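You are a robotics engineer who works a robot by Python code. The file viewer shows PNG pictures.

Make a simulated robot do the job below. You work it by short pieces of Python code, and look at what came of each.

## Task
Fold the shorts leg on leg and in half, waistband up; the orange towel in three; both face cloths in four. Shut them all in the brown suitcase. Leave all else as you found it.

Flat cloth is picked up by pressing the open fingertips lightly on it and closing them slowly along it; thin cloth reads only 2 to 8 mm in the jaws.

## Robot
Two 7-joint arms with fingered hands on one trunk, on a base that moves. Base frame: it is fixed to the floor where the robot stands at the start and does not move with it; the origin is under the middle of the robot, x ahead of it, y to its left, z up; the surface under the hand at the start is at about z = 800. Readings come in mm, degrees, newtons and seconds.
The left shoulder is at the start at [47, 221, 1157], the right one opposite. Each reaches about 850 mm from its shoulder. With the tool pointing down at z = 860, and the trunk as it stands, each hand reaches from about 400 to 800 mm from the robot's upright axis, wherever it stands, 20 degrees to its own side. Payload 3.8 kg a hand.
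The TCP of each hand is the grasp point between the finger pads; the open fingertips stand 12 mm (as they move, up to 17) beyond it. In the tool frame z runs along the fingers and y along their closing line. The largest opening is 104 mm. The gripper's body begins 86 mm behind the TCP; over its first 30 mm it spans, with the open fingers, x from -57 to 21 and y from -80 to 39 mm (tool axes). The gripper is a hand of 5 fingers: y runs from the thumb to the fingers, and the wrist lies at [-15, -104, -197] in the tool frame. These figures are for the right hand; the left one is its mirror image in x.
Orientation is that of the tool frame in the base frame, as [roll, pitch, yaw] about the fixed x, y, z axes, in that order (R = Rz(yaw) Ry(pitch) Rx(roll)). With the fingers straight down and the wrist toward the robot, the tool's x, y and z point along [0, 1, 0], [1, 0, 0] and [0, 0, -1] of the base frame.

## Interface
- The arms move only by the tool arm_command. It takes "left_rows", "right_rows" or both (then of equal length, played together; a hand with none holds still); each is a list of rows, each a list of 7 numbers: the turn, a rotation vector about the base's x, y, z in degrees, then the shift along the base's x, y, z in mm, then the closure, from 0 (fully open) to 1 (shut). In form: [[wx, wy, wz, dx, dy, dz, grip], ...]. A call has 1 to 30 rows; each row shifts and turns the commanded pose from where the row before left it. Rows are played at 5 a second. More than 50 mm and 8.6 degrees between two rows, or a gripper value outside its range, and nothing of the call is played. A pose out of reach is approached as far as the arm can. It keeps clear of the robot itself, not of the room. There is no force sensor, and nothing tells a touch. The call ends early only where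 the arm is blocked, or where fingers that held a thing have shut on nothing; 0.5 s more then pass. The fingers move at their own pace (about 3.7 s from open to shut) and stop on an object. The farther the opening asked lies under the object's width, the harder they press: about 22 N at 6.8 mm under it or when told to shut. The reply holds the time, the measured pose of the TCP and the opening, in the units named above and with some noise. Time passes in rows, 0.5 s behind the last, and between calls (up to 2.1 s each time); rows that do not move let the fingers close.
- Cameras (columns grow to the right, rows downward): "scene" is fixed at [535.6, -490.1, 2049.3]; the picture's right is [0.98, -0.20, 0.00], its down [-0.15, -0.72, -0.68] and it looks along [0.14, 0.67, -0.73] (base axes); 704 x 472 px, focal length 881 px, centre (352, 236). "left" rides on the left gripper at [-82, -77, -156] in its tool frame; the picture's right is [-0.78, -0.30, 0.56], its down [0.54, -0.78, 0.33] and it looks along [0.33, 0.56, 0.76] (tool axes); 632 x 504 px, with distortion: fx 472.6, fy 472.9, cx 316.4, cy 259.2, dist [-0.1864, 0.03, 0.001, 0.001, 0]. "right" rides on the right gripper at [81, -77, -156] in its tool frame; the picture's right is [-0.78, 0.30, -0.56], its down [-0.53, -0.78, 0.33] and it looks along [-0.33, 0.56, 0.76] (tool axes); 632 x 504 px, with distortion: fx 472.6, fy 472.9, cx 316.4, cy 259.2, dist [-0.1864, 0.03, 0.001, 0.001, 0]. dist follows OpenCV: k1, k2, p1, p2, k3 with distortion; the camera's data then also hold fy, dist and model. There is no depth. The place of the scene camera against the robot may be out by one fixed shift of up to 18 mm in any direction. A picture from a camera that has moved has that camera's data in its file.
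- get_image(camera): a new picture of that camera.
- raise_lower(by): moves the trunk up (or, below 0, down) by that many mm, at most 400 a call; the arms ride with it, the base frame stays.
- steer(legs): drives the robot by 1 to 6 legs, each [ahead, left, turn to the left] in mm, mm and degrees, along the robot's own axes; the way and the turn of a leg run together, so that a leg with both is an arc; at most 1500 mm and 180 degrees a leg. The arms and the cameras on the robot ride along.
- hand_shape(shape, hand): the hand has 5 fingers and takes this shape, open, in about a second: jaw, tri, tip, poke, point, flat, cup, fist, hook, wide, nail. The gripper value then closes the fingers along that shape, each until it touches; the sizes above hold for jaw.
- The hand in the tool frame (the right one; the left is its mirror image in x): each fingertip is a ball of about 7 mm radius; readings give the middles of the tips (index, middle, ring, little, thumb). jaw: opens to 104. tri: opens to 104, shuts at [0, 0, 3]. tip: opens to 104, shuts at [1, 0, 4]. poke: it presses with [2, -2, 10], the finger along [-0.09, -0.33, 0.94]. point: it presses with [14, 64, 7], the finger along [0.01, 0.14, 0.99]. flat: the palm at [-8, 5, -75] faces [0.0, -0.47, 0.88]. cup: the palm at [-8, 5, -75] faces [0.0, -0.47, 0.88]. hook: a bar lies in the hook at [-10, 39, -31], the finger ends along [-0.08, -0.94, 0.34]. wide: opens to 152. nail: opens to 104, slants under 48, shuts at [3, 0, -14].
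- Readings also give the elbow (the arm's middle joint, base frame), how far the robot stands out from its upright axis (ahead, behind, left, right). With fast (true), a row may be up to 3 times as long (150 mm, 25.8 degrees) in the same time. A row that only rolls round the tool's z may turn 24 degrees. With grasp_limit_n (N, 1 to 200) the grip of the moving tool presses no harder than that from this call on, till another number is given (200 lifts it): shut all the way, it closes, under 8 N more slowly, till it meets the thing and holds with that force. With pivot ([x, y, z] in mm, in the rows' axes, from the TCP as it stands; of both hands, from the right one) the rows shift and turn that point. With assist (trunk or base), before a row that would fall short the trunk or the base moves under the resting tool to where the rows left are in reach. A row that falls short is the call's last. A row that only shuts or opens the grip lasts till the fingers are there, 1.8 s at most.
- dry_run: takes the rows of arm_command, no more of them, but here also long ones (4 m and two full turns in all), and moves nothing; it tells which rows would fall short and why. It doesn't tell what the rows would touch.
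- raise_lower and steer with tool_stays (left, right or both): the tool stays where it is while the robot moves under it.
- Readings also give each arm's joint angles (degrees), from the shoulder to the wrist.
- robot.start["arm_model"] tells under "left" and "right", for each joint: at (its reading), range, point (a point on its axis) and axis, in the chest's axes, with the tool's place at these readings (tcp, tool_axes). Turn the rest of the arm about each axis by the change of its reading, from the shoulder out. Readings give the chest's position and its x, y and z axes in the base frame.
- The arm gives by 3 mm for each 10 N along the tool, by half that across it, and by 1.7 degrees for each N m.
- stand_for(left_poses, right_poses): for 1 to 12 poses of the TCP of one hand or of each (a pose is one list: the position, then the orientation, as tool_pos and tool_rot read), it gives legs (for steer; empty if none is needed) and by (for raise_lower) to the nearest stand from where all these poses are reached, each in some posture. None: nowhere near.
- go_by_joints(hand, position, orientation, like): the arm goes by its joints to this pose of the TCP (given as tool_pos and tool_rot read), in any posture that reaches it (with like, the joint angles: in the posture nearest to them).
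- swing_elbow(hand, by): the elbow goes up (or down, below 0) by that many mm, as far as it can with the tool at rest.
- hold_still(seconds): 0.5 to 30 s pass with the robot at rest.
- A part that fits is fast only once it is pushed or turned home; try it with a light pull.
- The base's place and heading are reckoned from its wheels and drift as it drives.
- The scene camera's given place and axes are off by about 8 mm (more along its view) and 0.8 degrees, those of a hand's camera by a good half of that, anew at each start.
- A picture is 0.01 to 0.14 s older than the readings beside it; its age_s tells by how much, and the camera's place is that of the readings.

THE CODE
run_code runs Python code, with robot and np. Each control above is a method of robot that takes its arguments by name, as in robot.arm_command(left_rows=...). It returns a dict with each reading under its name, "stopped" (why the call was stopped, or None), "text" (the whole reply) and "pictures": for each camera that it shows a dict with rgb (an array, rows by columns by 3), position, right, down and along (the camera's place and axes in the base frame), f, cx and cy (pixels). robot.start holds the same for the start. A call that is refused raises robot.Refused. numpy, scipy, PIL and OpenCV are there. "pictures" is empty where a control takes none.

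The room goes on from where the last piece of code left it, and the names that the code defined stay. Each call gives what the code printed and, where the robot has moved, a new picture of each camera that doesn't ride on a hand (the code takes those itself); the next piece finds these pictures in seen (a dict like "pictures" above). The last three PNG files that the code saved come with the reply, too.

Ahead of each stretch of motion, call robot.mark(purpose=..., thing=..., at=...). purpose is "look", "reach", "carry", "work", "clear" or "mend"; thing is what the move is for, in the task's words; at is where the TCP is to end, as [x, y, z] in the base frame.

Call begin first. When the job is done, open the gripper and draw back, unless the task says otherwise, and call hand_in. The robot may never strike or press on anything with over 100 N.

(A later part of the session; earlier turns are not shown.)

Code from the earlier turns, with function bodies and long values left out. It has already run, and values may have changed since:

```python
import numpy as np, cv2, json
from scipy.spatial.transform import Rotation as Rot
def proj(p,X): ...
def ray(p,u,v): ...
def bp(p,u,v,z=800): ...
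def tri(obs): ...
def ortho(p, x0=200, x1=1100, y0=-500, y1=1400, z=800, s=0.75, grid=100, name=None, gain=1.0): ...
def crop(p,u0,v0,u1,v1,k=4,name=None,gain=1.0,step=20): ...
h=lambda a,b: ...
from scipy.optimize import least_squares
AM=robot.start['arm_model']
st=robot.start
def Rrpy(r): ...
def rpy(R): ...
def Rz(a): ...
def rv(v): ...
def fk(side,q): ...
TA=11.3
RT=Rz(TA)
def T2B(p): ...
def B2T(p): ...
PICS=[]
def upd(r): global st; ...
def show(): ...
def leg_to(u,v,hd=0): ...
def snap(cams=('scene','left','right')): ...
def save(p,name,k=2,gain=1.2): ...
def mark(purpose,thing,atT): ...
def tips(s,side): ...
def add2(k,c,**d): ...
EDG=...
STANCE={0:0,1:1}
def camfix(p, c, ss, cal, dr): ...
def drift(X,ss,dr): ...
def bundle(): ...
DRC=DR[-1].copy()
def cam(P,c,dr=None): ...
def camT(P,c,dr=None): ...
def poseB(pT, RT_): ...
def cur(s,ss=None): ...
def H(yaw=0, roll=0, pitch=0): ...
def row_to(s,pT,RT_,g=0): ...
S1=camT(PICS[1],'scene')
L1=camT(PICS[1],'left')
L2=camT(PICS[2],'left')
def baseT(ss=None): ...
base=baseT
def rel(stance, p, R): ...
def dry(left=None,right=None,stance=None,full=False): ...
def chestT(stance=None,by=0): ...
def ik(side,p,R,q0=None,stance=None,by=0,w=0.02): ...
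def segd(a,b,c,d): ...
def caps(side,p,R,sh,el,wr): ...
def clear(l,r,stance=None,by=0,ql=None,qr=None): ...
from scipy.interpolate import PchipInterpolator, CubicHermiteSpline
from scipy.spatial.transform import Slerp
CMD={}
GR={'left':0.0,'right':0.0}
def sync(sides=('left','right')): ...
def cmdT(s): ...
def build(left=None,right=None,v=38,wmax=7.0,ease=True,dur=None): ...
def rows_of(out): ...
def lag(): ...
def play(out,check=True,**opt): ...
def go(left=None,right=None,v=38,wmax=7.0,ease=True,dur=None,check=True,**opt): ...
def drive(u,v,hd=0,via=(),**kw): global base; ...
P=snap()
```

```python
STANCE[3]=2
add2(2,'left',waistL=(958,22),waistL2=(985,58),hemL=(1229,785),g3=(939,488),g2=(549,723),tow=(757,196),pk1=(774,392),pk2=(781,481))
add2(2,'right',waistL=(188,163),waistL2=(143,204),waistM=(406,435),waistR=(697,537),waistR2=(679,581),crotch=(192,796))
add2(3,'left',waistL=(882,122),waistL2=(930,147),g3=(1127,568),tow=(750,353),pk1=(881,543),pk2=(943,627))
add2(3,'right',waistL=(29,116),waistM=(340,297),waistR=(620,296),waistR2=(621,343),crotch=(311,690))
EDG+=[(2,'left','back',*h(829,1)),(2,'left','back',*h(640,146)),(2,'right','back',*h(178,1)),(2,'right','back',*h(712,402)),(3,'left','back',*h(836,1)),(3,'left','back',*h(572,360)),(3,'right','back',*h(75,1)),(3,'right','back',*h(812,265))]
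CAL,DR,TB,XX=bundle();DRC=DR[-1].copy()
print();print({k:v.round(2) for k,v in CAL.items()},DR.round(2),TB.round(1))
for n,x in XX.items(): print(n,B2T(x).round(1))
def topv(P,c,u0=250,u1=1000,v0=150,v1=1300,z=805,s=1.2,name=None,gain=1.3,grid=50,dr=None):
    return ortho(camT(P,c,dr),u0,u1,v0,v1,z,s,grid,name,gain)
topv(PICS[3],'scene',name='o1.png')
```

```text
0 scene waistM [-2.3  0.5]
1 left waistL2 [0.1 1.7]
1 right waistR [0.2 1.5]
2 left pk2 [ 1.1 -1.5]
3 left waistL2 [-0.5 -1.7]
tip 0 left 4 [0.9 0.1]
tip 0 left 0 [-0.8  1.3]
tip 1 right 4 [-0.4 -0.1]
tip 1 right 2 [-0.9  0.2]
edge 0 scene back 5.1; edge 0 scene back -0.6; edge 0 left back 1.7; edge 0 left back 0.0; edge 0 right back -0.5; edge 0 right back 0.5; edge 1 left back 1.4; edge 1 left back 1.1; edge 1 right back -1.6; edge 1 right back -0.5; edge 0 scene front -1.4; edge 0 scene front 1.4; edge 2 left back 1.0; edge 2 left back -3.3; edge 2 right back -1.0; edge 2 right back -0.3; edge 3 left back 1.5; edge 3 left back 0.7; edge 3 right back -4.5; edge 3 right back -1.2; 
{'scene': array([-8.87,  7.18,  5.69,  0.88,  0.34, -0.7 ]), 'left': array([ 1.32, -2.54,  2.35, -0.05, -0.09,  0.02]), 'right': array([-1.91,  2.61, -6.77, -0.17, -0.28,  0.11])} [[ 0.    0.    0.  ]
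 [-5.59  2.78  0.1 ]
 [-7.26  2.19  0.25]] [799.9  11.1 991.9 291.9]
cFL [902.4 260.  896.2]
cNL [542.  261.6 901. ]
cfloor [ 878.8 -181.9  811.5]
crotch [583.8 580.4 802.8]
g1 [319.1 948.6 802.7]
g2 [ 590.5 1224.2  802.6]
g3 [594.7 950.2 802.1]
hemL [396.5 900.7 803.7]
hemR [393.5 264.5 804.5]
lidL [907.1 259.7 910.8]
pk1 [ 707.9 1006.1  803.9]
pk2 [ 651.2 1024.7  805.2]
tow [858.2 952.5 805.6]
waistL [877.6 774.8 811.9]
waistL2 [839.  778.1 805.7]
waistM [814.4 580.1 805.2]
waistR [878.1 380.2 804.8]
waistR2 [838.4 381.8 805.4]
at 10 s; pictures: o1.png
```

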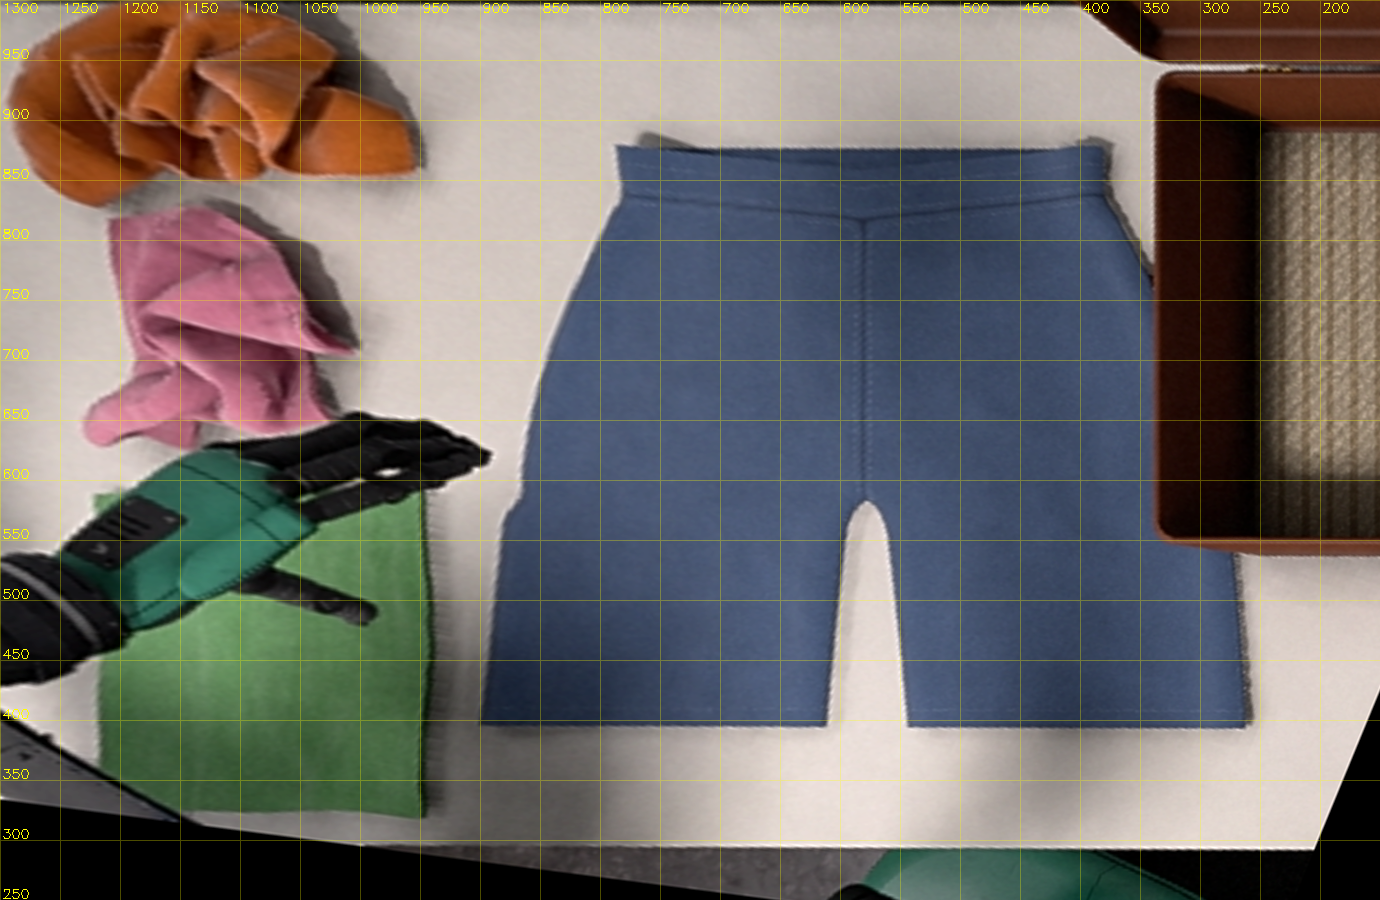

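```python
sync()
mark('reach','shorts',[825,768,812])
FL=np.array([825,768,0.]);NR=np.array([447,871,0.]);Z=np.array([0,0,1.])
clear((FL+815*Z,H(-18)),(NR+815*Z,H(-3)))
go(left=[([760,860,960],H(-20),0.25),(FL+845*Z,H(-18),0.4)],right=[([470,770,960],H(-10),0.25),(NR+845*Z,H(-3),0.4)])
show();print(st['left_fingertips'],st['right_fingertips'])
P=snap();save(P['left'],'l.png');save(P['right'],'r.png')
```

```text
None gap -4 (0, 6) L err 0.0 [ 95.  17. -55.  40.  43. -66.  25.] el [ 468. 1010.  974.] | R err 0.0 [ 105.    7.  -90.  113. -129.   87.  -96.] el [ 261.  542. 1007.]
ok lag {'left': [-0.4, 0.3, 0.1], 'right': [-0.1, 0.9, 0.6]} w 61.2 60.4 t 13.2
left T [830.7 761.2 845.1] rpyT [179.9   0.2  71.4] w 61.2 elbowT [ 477. 1006.  988.] q [98.2, 17.7, -56.2, 40.1, 45.3, -67.9, 24.6]
right T [453.4 866.3 845.6] rpyT [1.80e+02 1.00e-01 8.66e+01] w 60.4 elbowT [ 266.  539. 1037.] q [111.0, 6.7, -88.2, 112.6, -122.8, 87.2, -95.2]
base [ -1.7 913.1 -25.1] chestT [  63.6  884.8 1030.2] pitch 17.5 travel [-114.0, 343.0] out [870.0, 340.0, 360.0, 350.0] t 13.2
[[-6.0, 39.5, 3.7], [10.9, 38.0, 4.7], [27.0, 38.5, 0.0], [43.8, 42.4, -12.4], [-0.2, -37.3, 3.5]] [[6.4, 37.8, 5.1], [-10.5, 37.8, 3.4], [-27.6, 39.3, 0.2], [-43.4, 39.8, -11.7], [0.1, -37.0, 3.1]]
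at 13 s; pictures: scene, l.png, r.png
```

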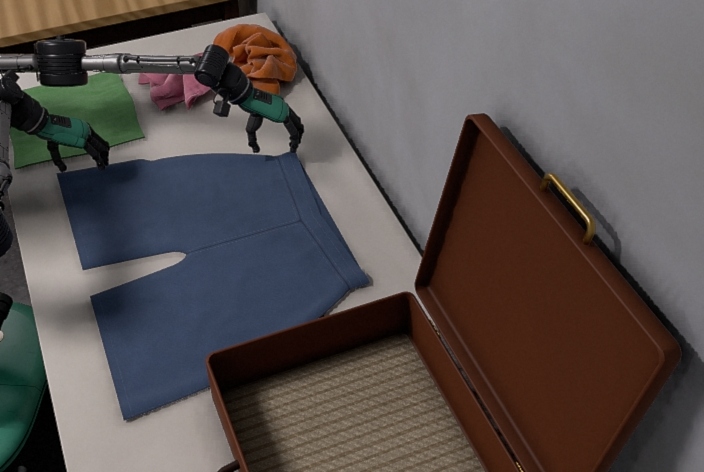

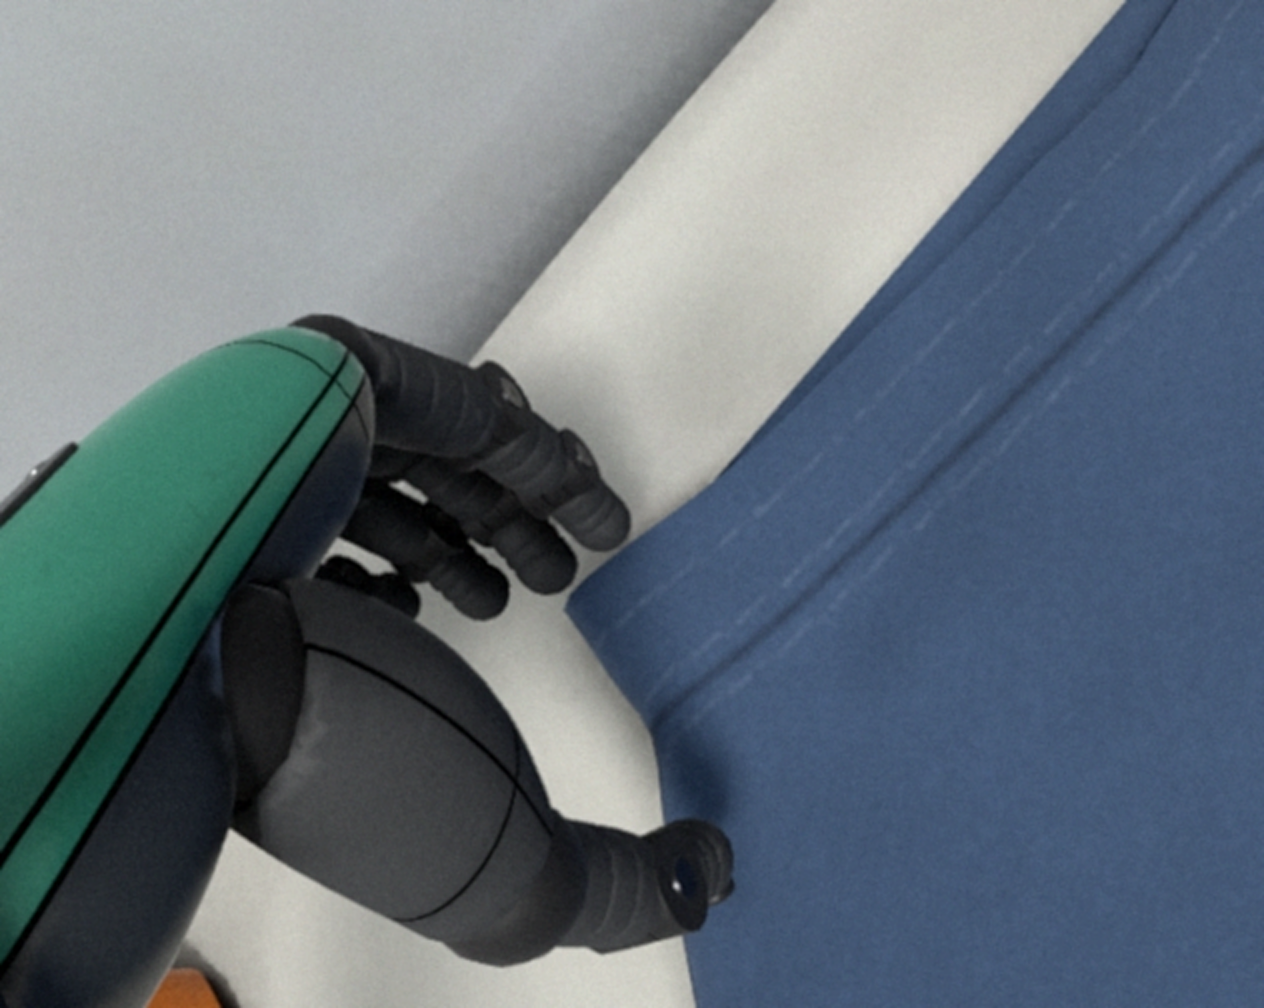

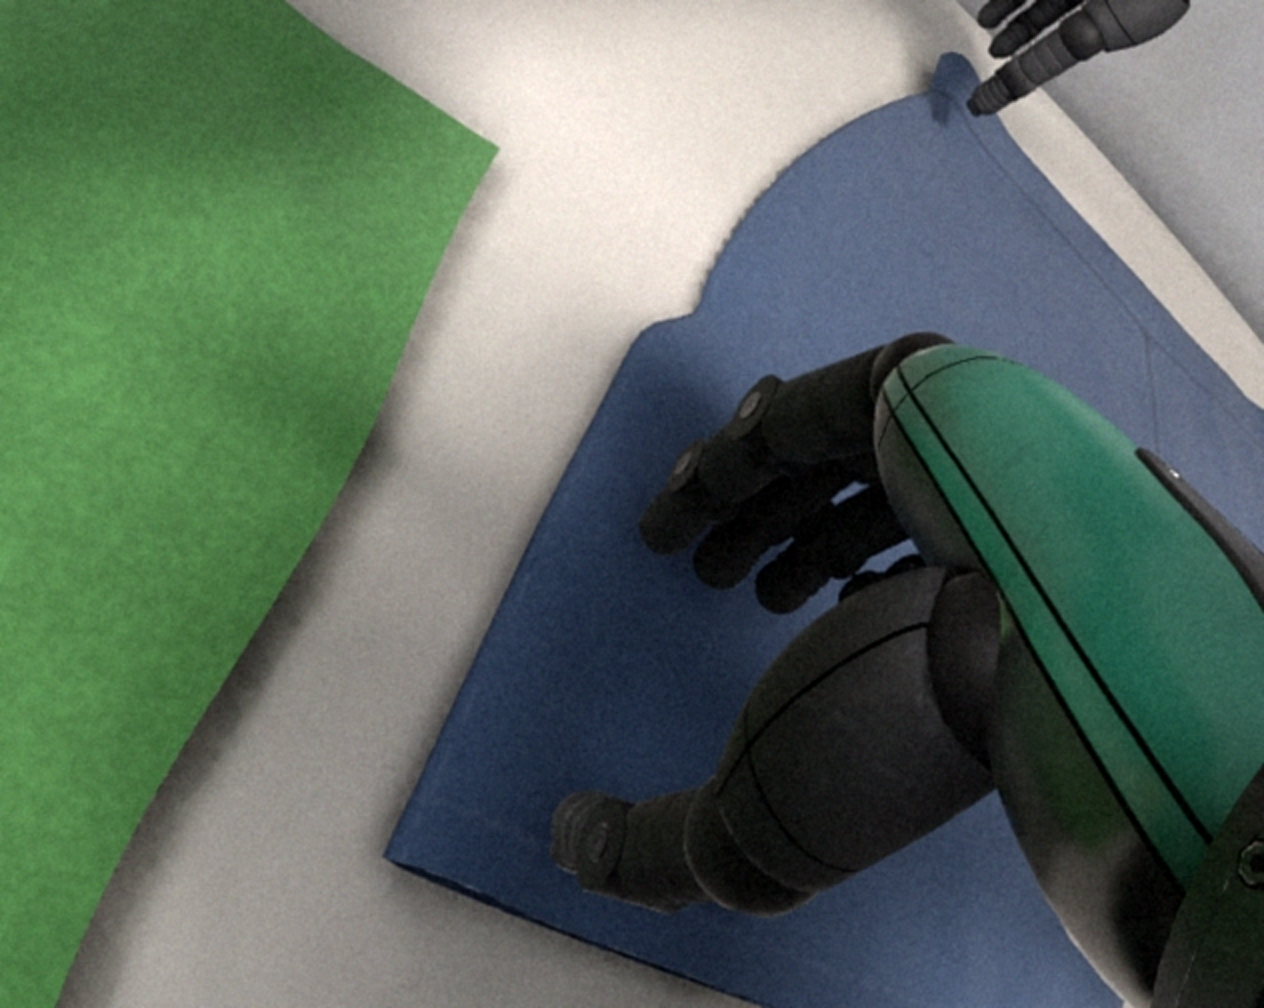

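```python
def show():
    for s in('left','right'):
        p,R=cur(s)
        print(s,'T',p.round(1),'rpyT',rpy(R).round(1),'w',st[s+'_grip_width'],'elbowT',B2T(drift(st[s+'_elbow'],st,DRC)[0]).round(),'q',np.round(st[s+'_joint angles']).astype(int).tolist())
    print('base',baseT().round(1),'chest z',st['chest position'][2],'travel',st['trunk travel left (down, up)'],'t',st['time'])
def tipsT(s,ss=None):
    ss=ss or st
    p,R=cur(s,ss);return p+np.array(ss[s+'_fingertips'])@R.T
def pt(P,c,a,b,z=805,k=2):
    return bp(camT(P,c),(a+0.5)/k-0.5,(b+0.5)/k-0.5,z).round(1)
print('waistL',pt(P,'left',566,607,812),'waistL2',pt(P,'left',651,733,806),'hemL',pt(P,'right',385,856,805),'g3',pt(P,'right',499,149,803))
print(tipsT('left').round(1),tipsT('right').round(1))
go(left=[(FL+816*Z,)],right=[(NR+816*Z,)],v=12)
print(st['left_fingertips'],st['right_fingertips']);print(tipsT('left')[:,2].round(1),tipsT('right')[:,2].round(1))
```

```text
waistL [881.8 777.8 812. ] waistL2 [840.4 782.2 806. ] hemL [398.9 898.2 805. ] g3 [598.9 947.6 803. ]
[[860.2 750.2 841.5]
 [864.1 766.7 840.4]
 [869.6 781.9 845.1]
 [878.6 796.6 857.4]
 [789.1 779.9 841.5]] [[485.  876.2 840.5]
 [484.1 859.3 842.2]
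 [484.7 842.1 845.4]
 [484.3 826.4 857.4]
 [410.  874.  842.5]]
ok lag {'left': [0.2, 0.3, 0.0], 'right': [-0.1, 0.9, 1.6]} w 63.1 63.1 t 14.6
[[-6.5, 37.9, 4.5], [10.9, 38.0, 4.7], [27.0, 38.5, 0.0], [43.8, 42.4, -12.4], [-0.1, -39.1, 2.9]] [[6.4, 37.8, 5.1], [-10.5, 37.8, 3.4], [-27.6, 39.3, 0.2], [-43.4, 39.8, -11.7], [-0.2, -38.5, 2.7]]
[811.7 811.4 816.  828.4 813. ] [812.5 814.2 817.4 829.4 814.9]
at 15 s; pictures: scene
```

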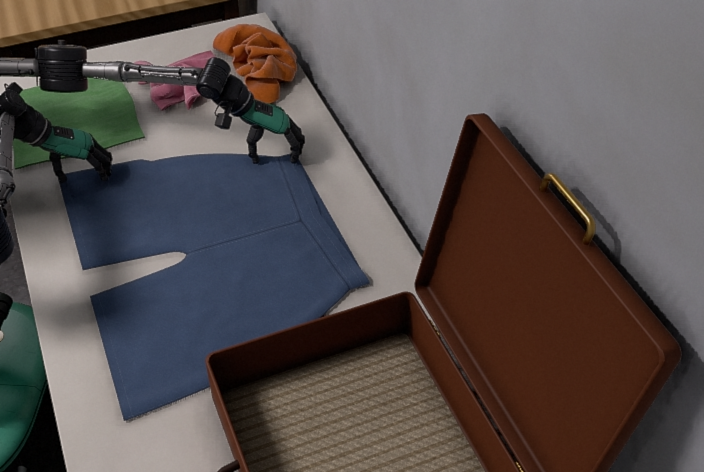

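```python
go(left=[(FL+813*Z,)],right=[(NR+813*Z,)],v=12,ease=False)
print(st['left_fingertips'],st['right_fingertips']);print(tipsT('left')[:,2].round(1),tipsT('right')[:,2].round(1))
P=snap();save(P['left'],'l.png',gain=1.4);save(P['right'],'r.png',gain=1.6)
```

```text
ok lag {'left': [-0.5, 0.3, 0.7], 'right': [-0.0, 1.0, 3.7]} w 63.1 61.2 t 15.3
[[-6.5, 37.9, 4.5], [10.9, 38.0, 4.7], [27.0, 38.5, 0.0], [43.8, 42.4, -12.4], [-0.1, -39.1, 2.9]] [[6.4, 37.8, 5.1], [-10.6, 37.6, 3.1], [-27.6, 39.3, 0.2], [-43.4, 39.8, -11.7], [0.2, -40.2, 2.8]]
[809.4 809.1 813.7 826.1 810.7] [811.7 813.7 816.6 828.5 813.8]
at 15 s; pictures: scene, l.png, r.png
```

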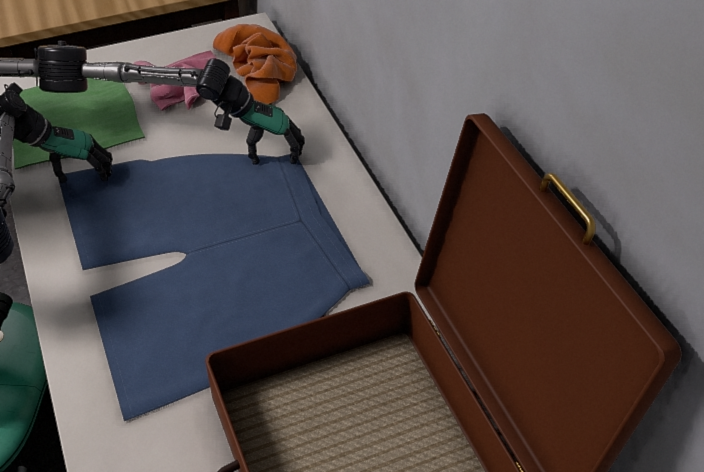

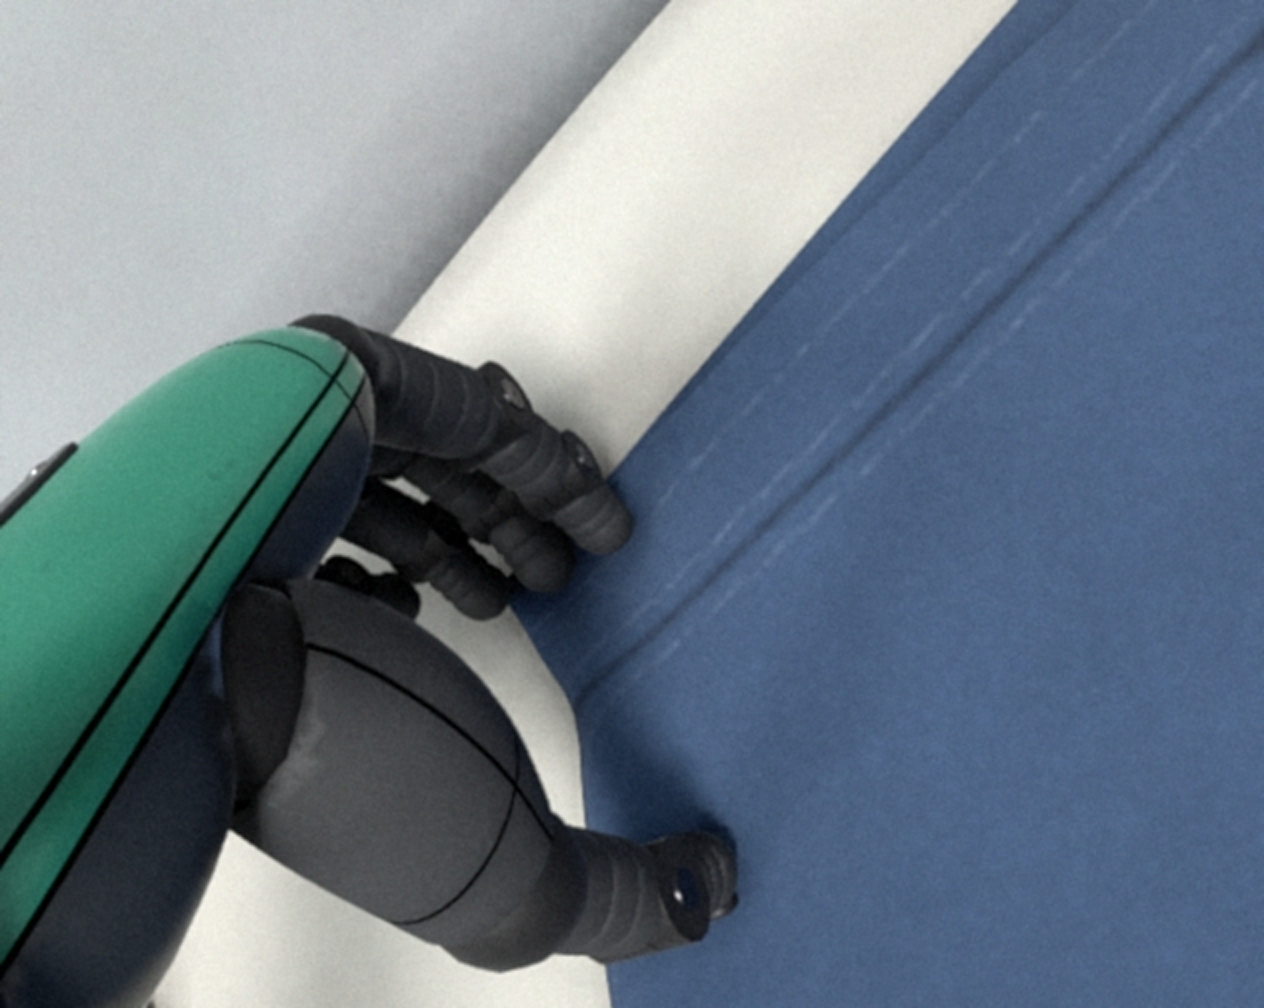

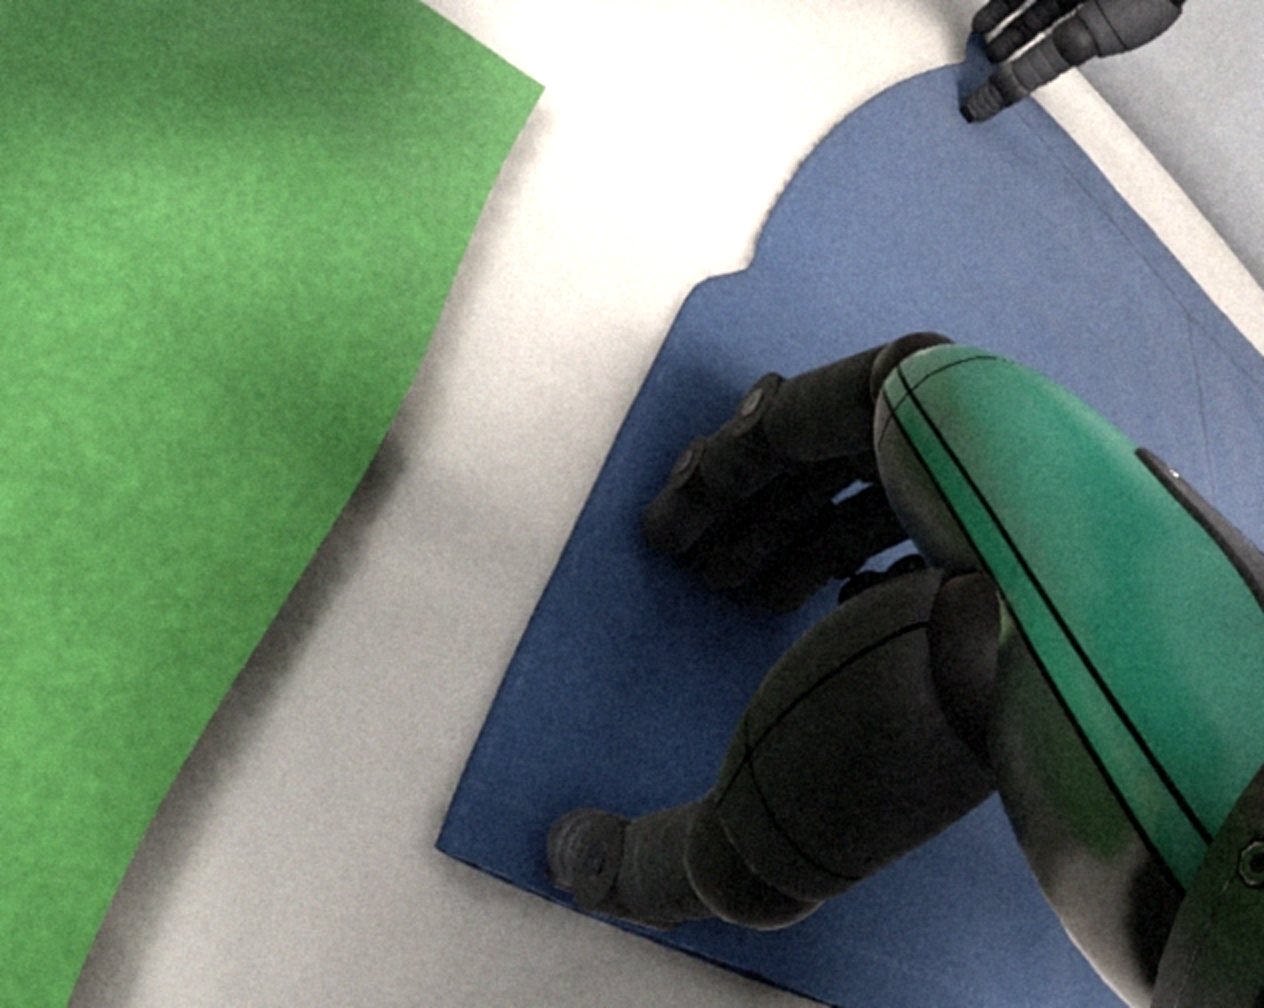

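```python
dL=H(-18)[:,1];dR=H(-3)[:,1]
FL2=FL-27*dL;NR2=NR+27*dR
go(left=[(FL+810.5*Z,None,0.4),(FL2+810.5*Z,None,1.0),(FL2+811*Z,None,1.0)],right=[(NR+814*Z,None,0.4),(NR2+814*Z,None,1.0),(NR2+814.5*Z,None,1.0)],dur=[1,12,3],ease=False)
print(st['left_fingertips'],st['right_fingertips']);print(tipsT('left')[:,2].round(1),tipsT('right')[:,2].round(1))
P=snap();save(P['left'],'l.png',gain=1.4);save(P['right'],'r.png',gain=1.6)
```

```text
ok lag {'left': [-0.1, 0.1, 3.4], 'right': [-0.8, 0.8, 2.3]} w 0.0 12.5 t 19.7
[[-6.7, 3.4, 4.0], [11.4, 2.8, 4.1], [27.6, -0.6, 0.4], [43.0, 0.5, -12.0], [1.0, -4.8, 3.9]] [[5.4, 12.7, 2.5], [-11.4, 14.8, 2.8], [-27.0, 10.0, 0.2], [-42.6, 10.9, -12.1], [0.9, -1.2, -0.3]]
[810.5 810.3 813.9 826.3 810.5] [814.3 814.  816.6 828.9 817.1]
at 20 s; pictures: scene, l.png, r.png
```

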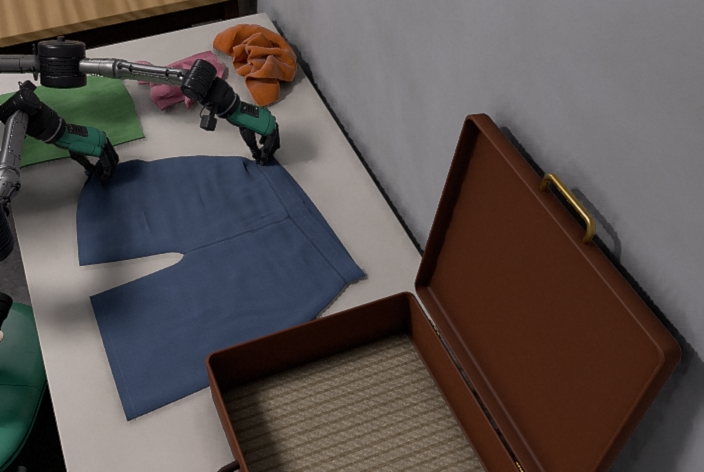

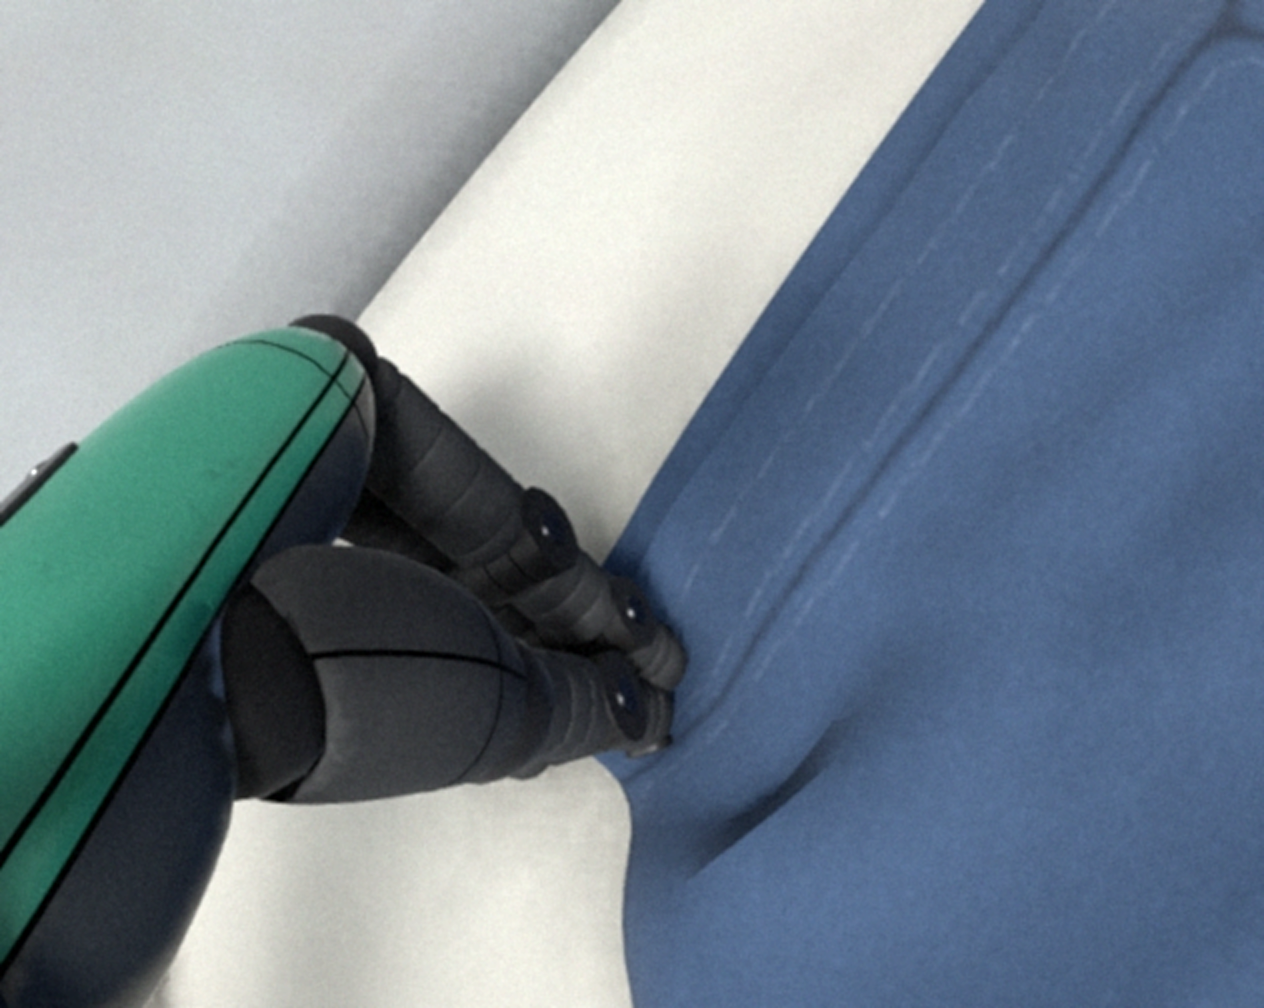

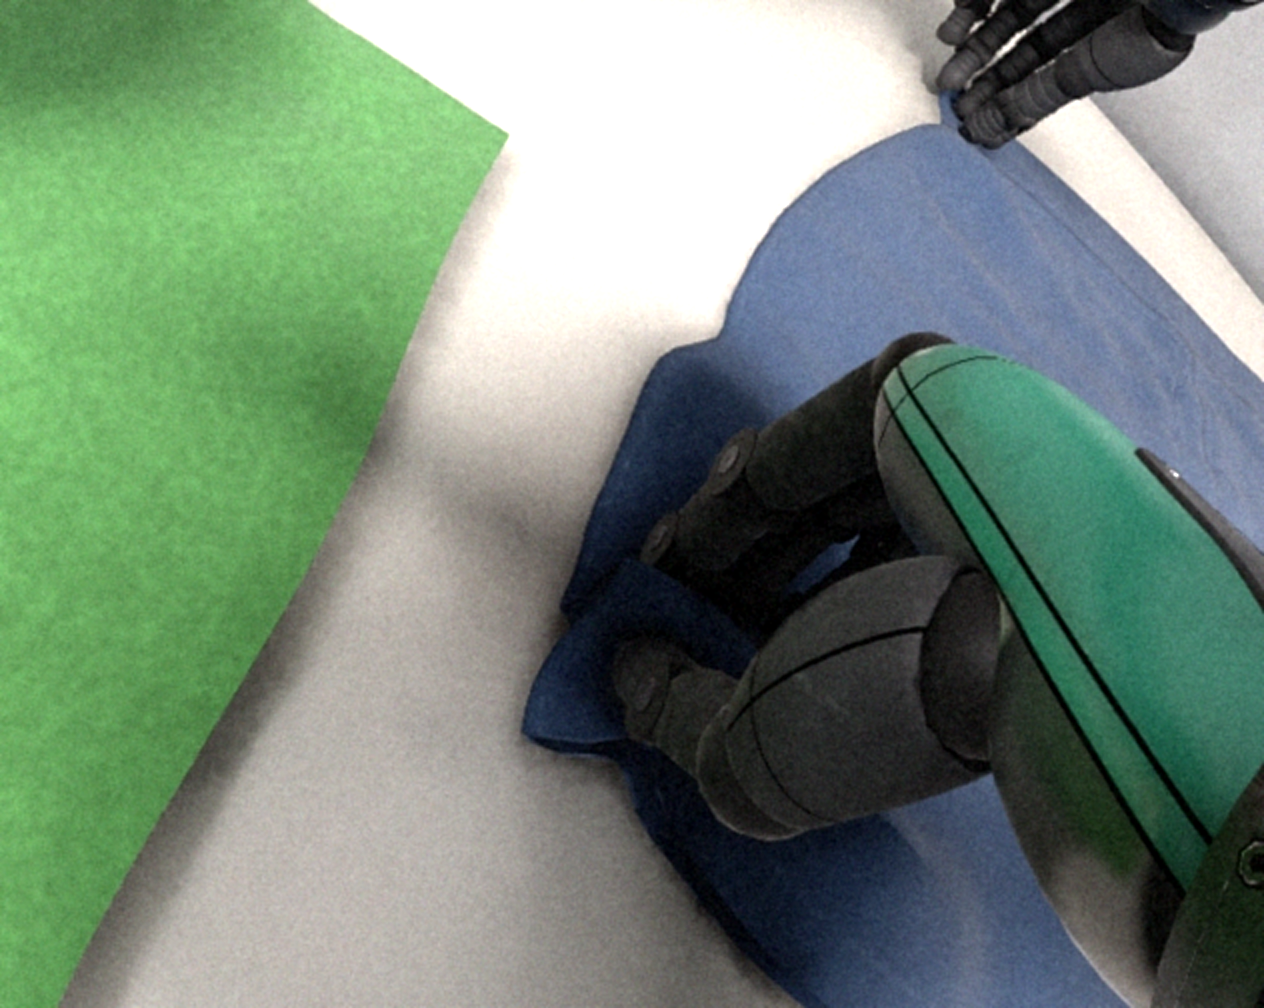

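```python
topv(P,'scene',v0=200,v1=1000,s=1.4,name='o1.png')
mark('mend','shorts',[825,768,812])
go(left=[(FL+811*Z,None,0.4),(FL+811*Z,None,0.4)],dur=[12,1],ease=False)
print(st['left_fingertips']);print(tipsT('left')[:,2].round(1))
P=snap();save(P['left'],'l.png',gain=1.4);topv(P,'scene',v0=200,v1=1000,s=1.4,name='o2.png')
```

```text
ok lag {'left': [-0.4, 0.4, 1.7], 'right': [-0.6, 0.8, 2.3]} w 46.4 12.5 t 23.5
[[-5.7, 29.6, 4.4], [10.9, 31.3, 3.5], [28.5, 29.2, -0.1], [42.7, 30.0, -12.0], [-1.2, -25.5, 1.9]]
[808.5 809.3 812.9 824.7 810.7]
at 24 s; pictures: scene, o1.png, l.png, o2.png
```

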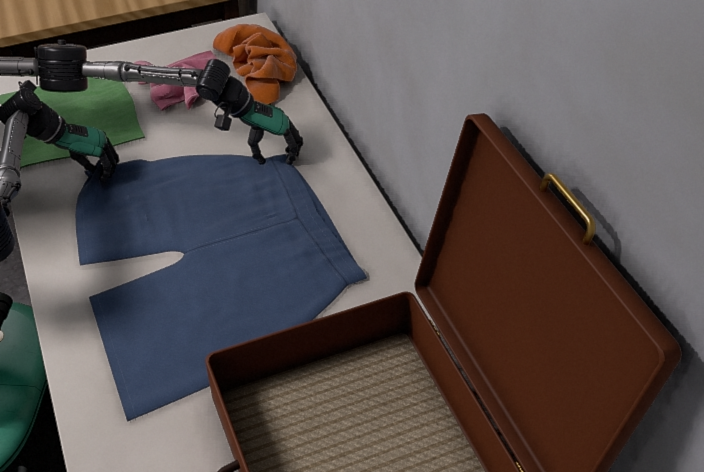

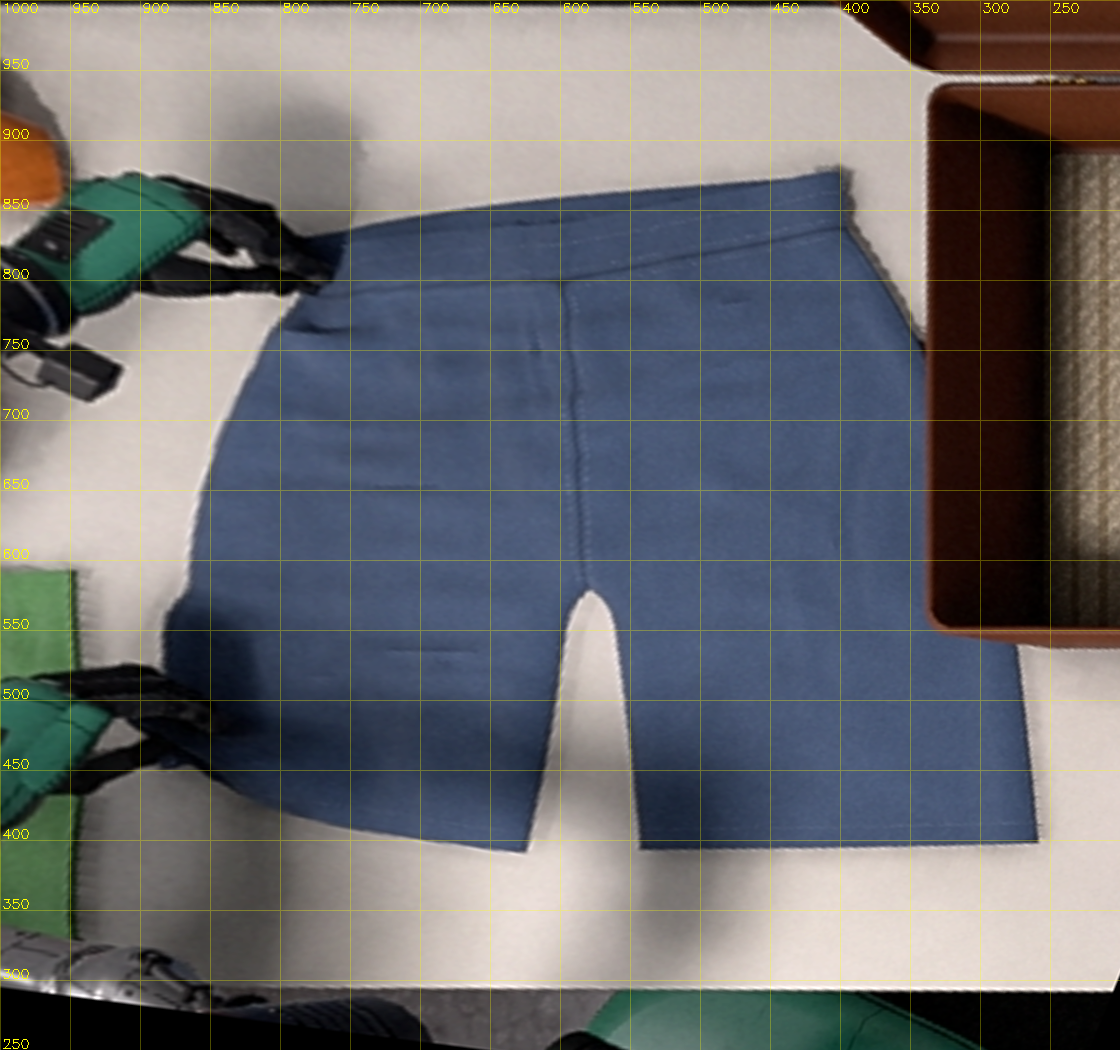

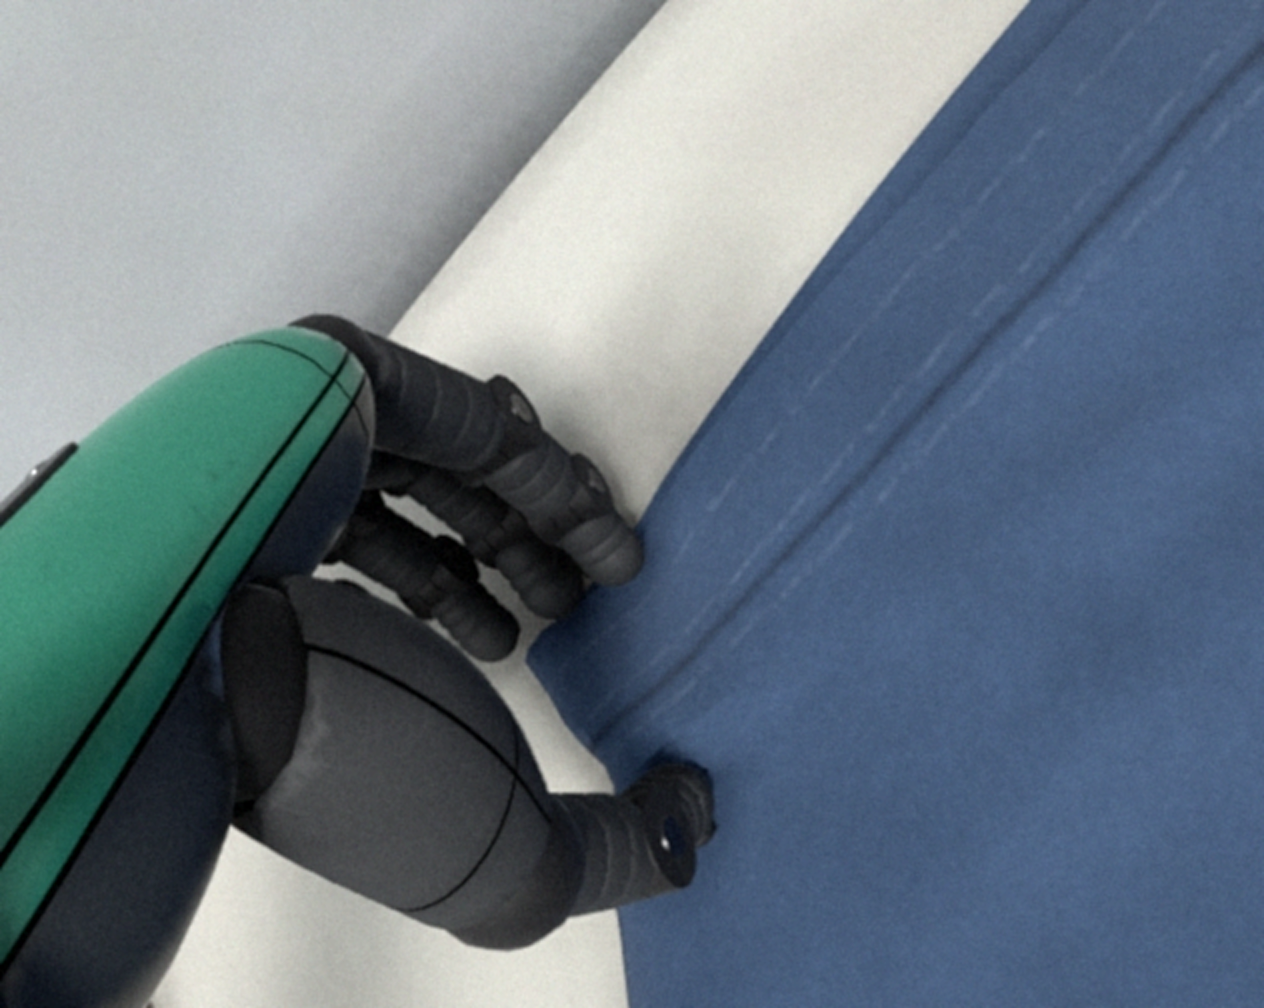

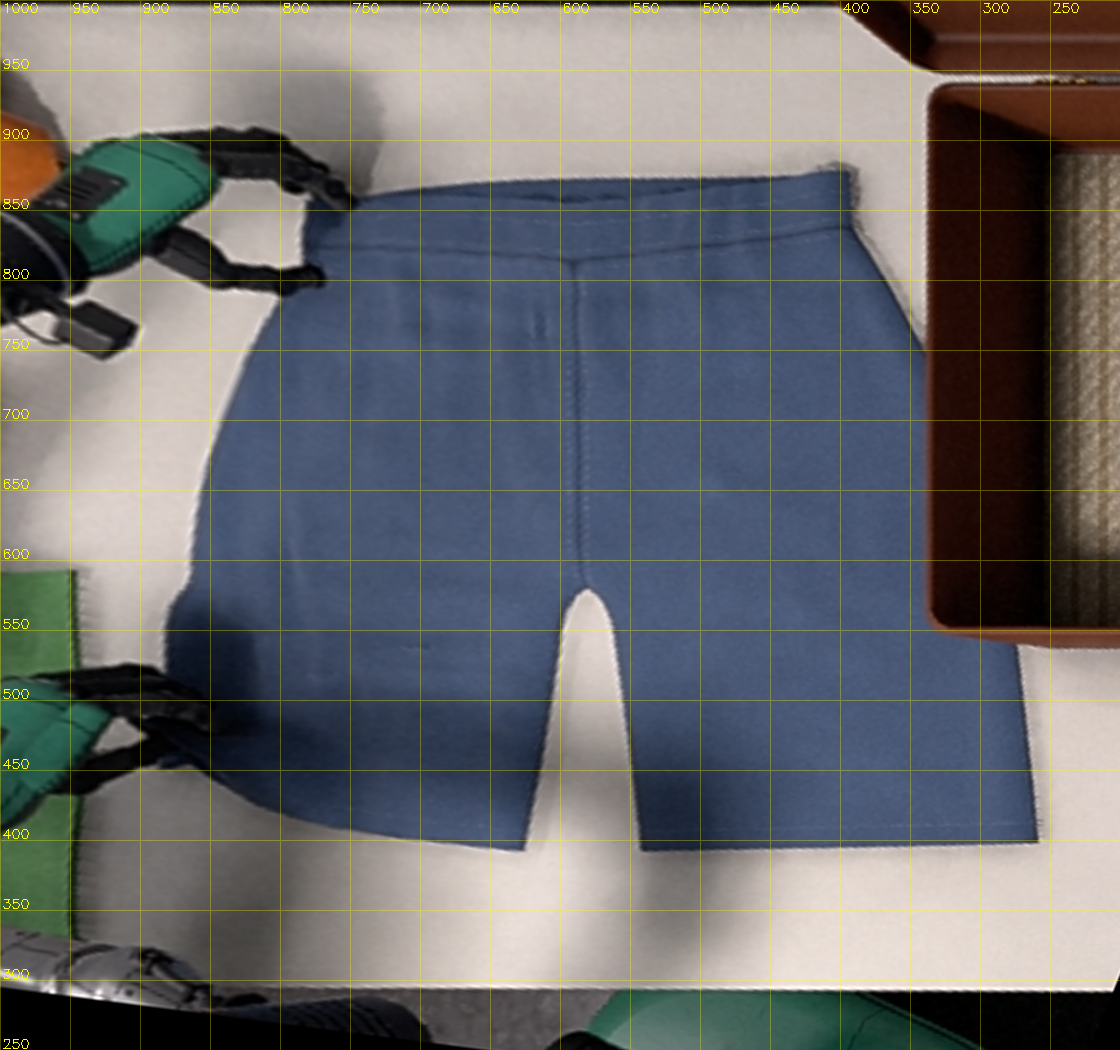

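```python
mark('mend','shorts',[778,775,812])
FL=np.array([806,768,0.]);dL=H(-18)[:,1]
go(left=[([822,768,822],H(-18,0,0.7),0.38),(FL+823*Z,H(-18,0,1.5),0.32),(FL+810*Z,H(-18,0,1.5),0.32)],dur=[2,3,3],ease=False)
print(st['left_fingertips']);print(tipsT('left').round(1))
P=snap(('left',));save(P['left'],'l0.png',gain=1.4)
```

```text
ok lag {'left': [-0.8, 0.3, 3.6], 'right': [-0.7, 0.7, 2.3]} w 70.7 12.5 t 25.7
[[-5.6, 42.1, 4.4], [11.1, 43.0, 4.6], [28.4, 42.6, 0.0], [42.8, 45.1, -13.2], [-0.2, -43.1, 2.5]]
[[843.6 749.8 810.3]
 [849.6 765.4 810.1]
 [854.5 782.  814.7]
 [861.1 795.  827.9]
 [764.3 781.5 810. ]]
at 26 s; pictures: scene, l0.png
```

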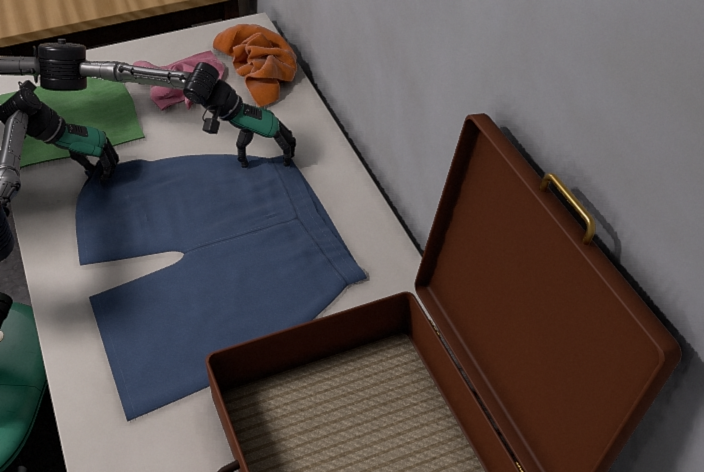

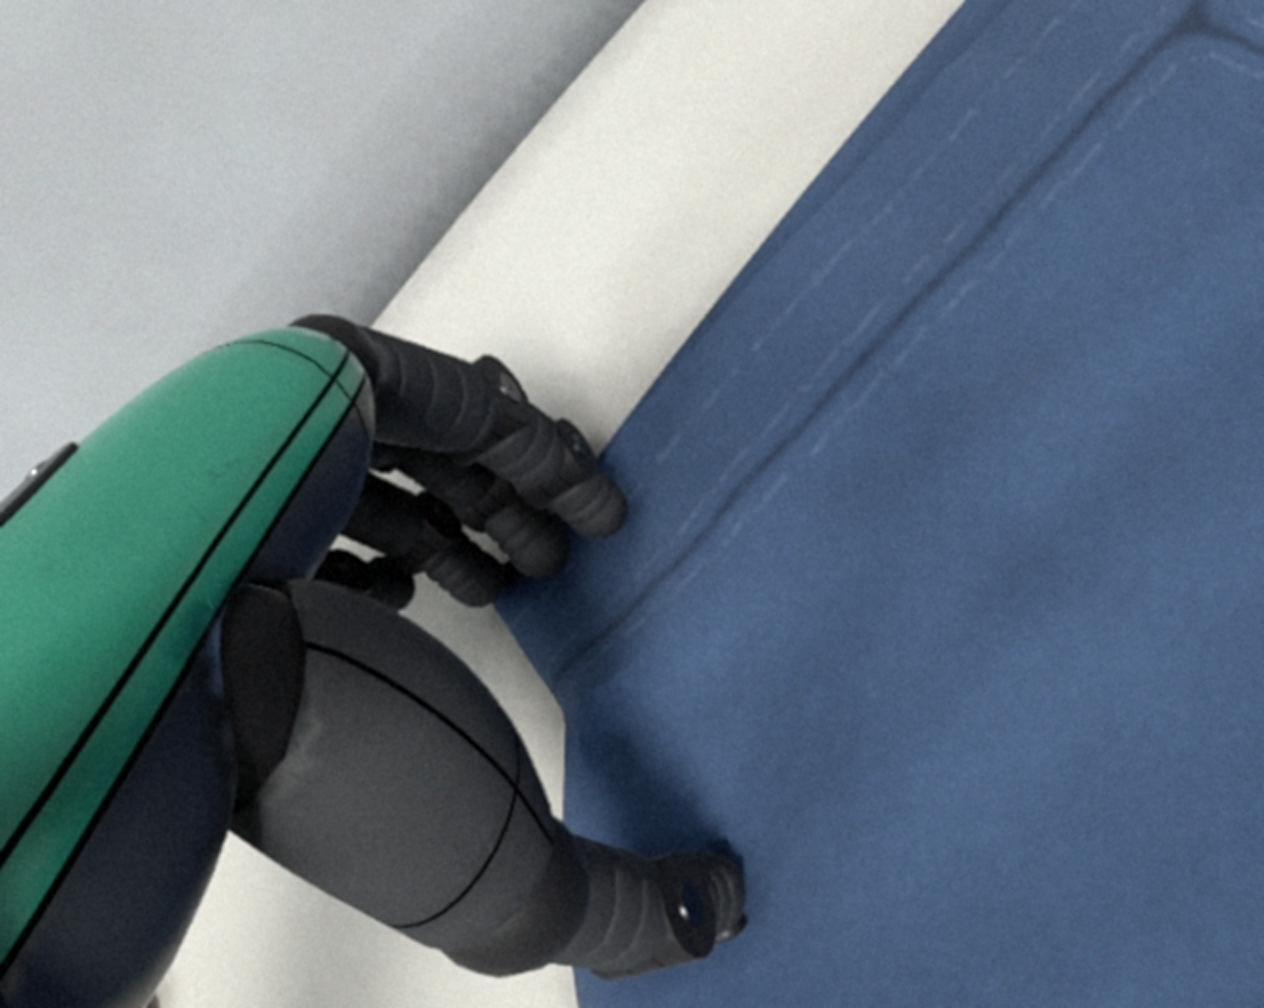

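```python
FL2=FL-18*dL
go(left=[(FL-2*dL+810*Z,H(-18,0,1.8),0.45),(FL2+810*Z,H(-18,0,4),1.0),(FL2+811*Z,H(-18,0,4),1.0)],dur=[3,12,3],ease=False)
print(st['left_fingertips']);print(tipsT('left').round(1))
P=snap();save(P['left'],'l.png',gain=1.4);topv(P,'scene',v0=200,v1=1000,s=1.4,name='o2.png')
```

```text
ok lag {'left': [-0.5, -0.4, 2.9], 'right': [-0.3, 0.6, 2.3]} w 7.2 12.5 t 29.8
[[-6.8, 12.9, 4.3], [11.2, 11.3, 2.6], [27.9, 6.4, 0.4], [42.7, 10.5, -11.9], [-2.2, -1.3, 0.1]]
[[798.8 762.6 810.5]
 [802.7 780.3 812.1]
 [803.1 797.7 813.9]
 [810.8 810.8 826.4]
 [786.4 771.5 813.7]]
at 30 s; pictures: scene, l.png, o2.png
```

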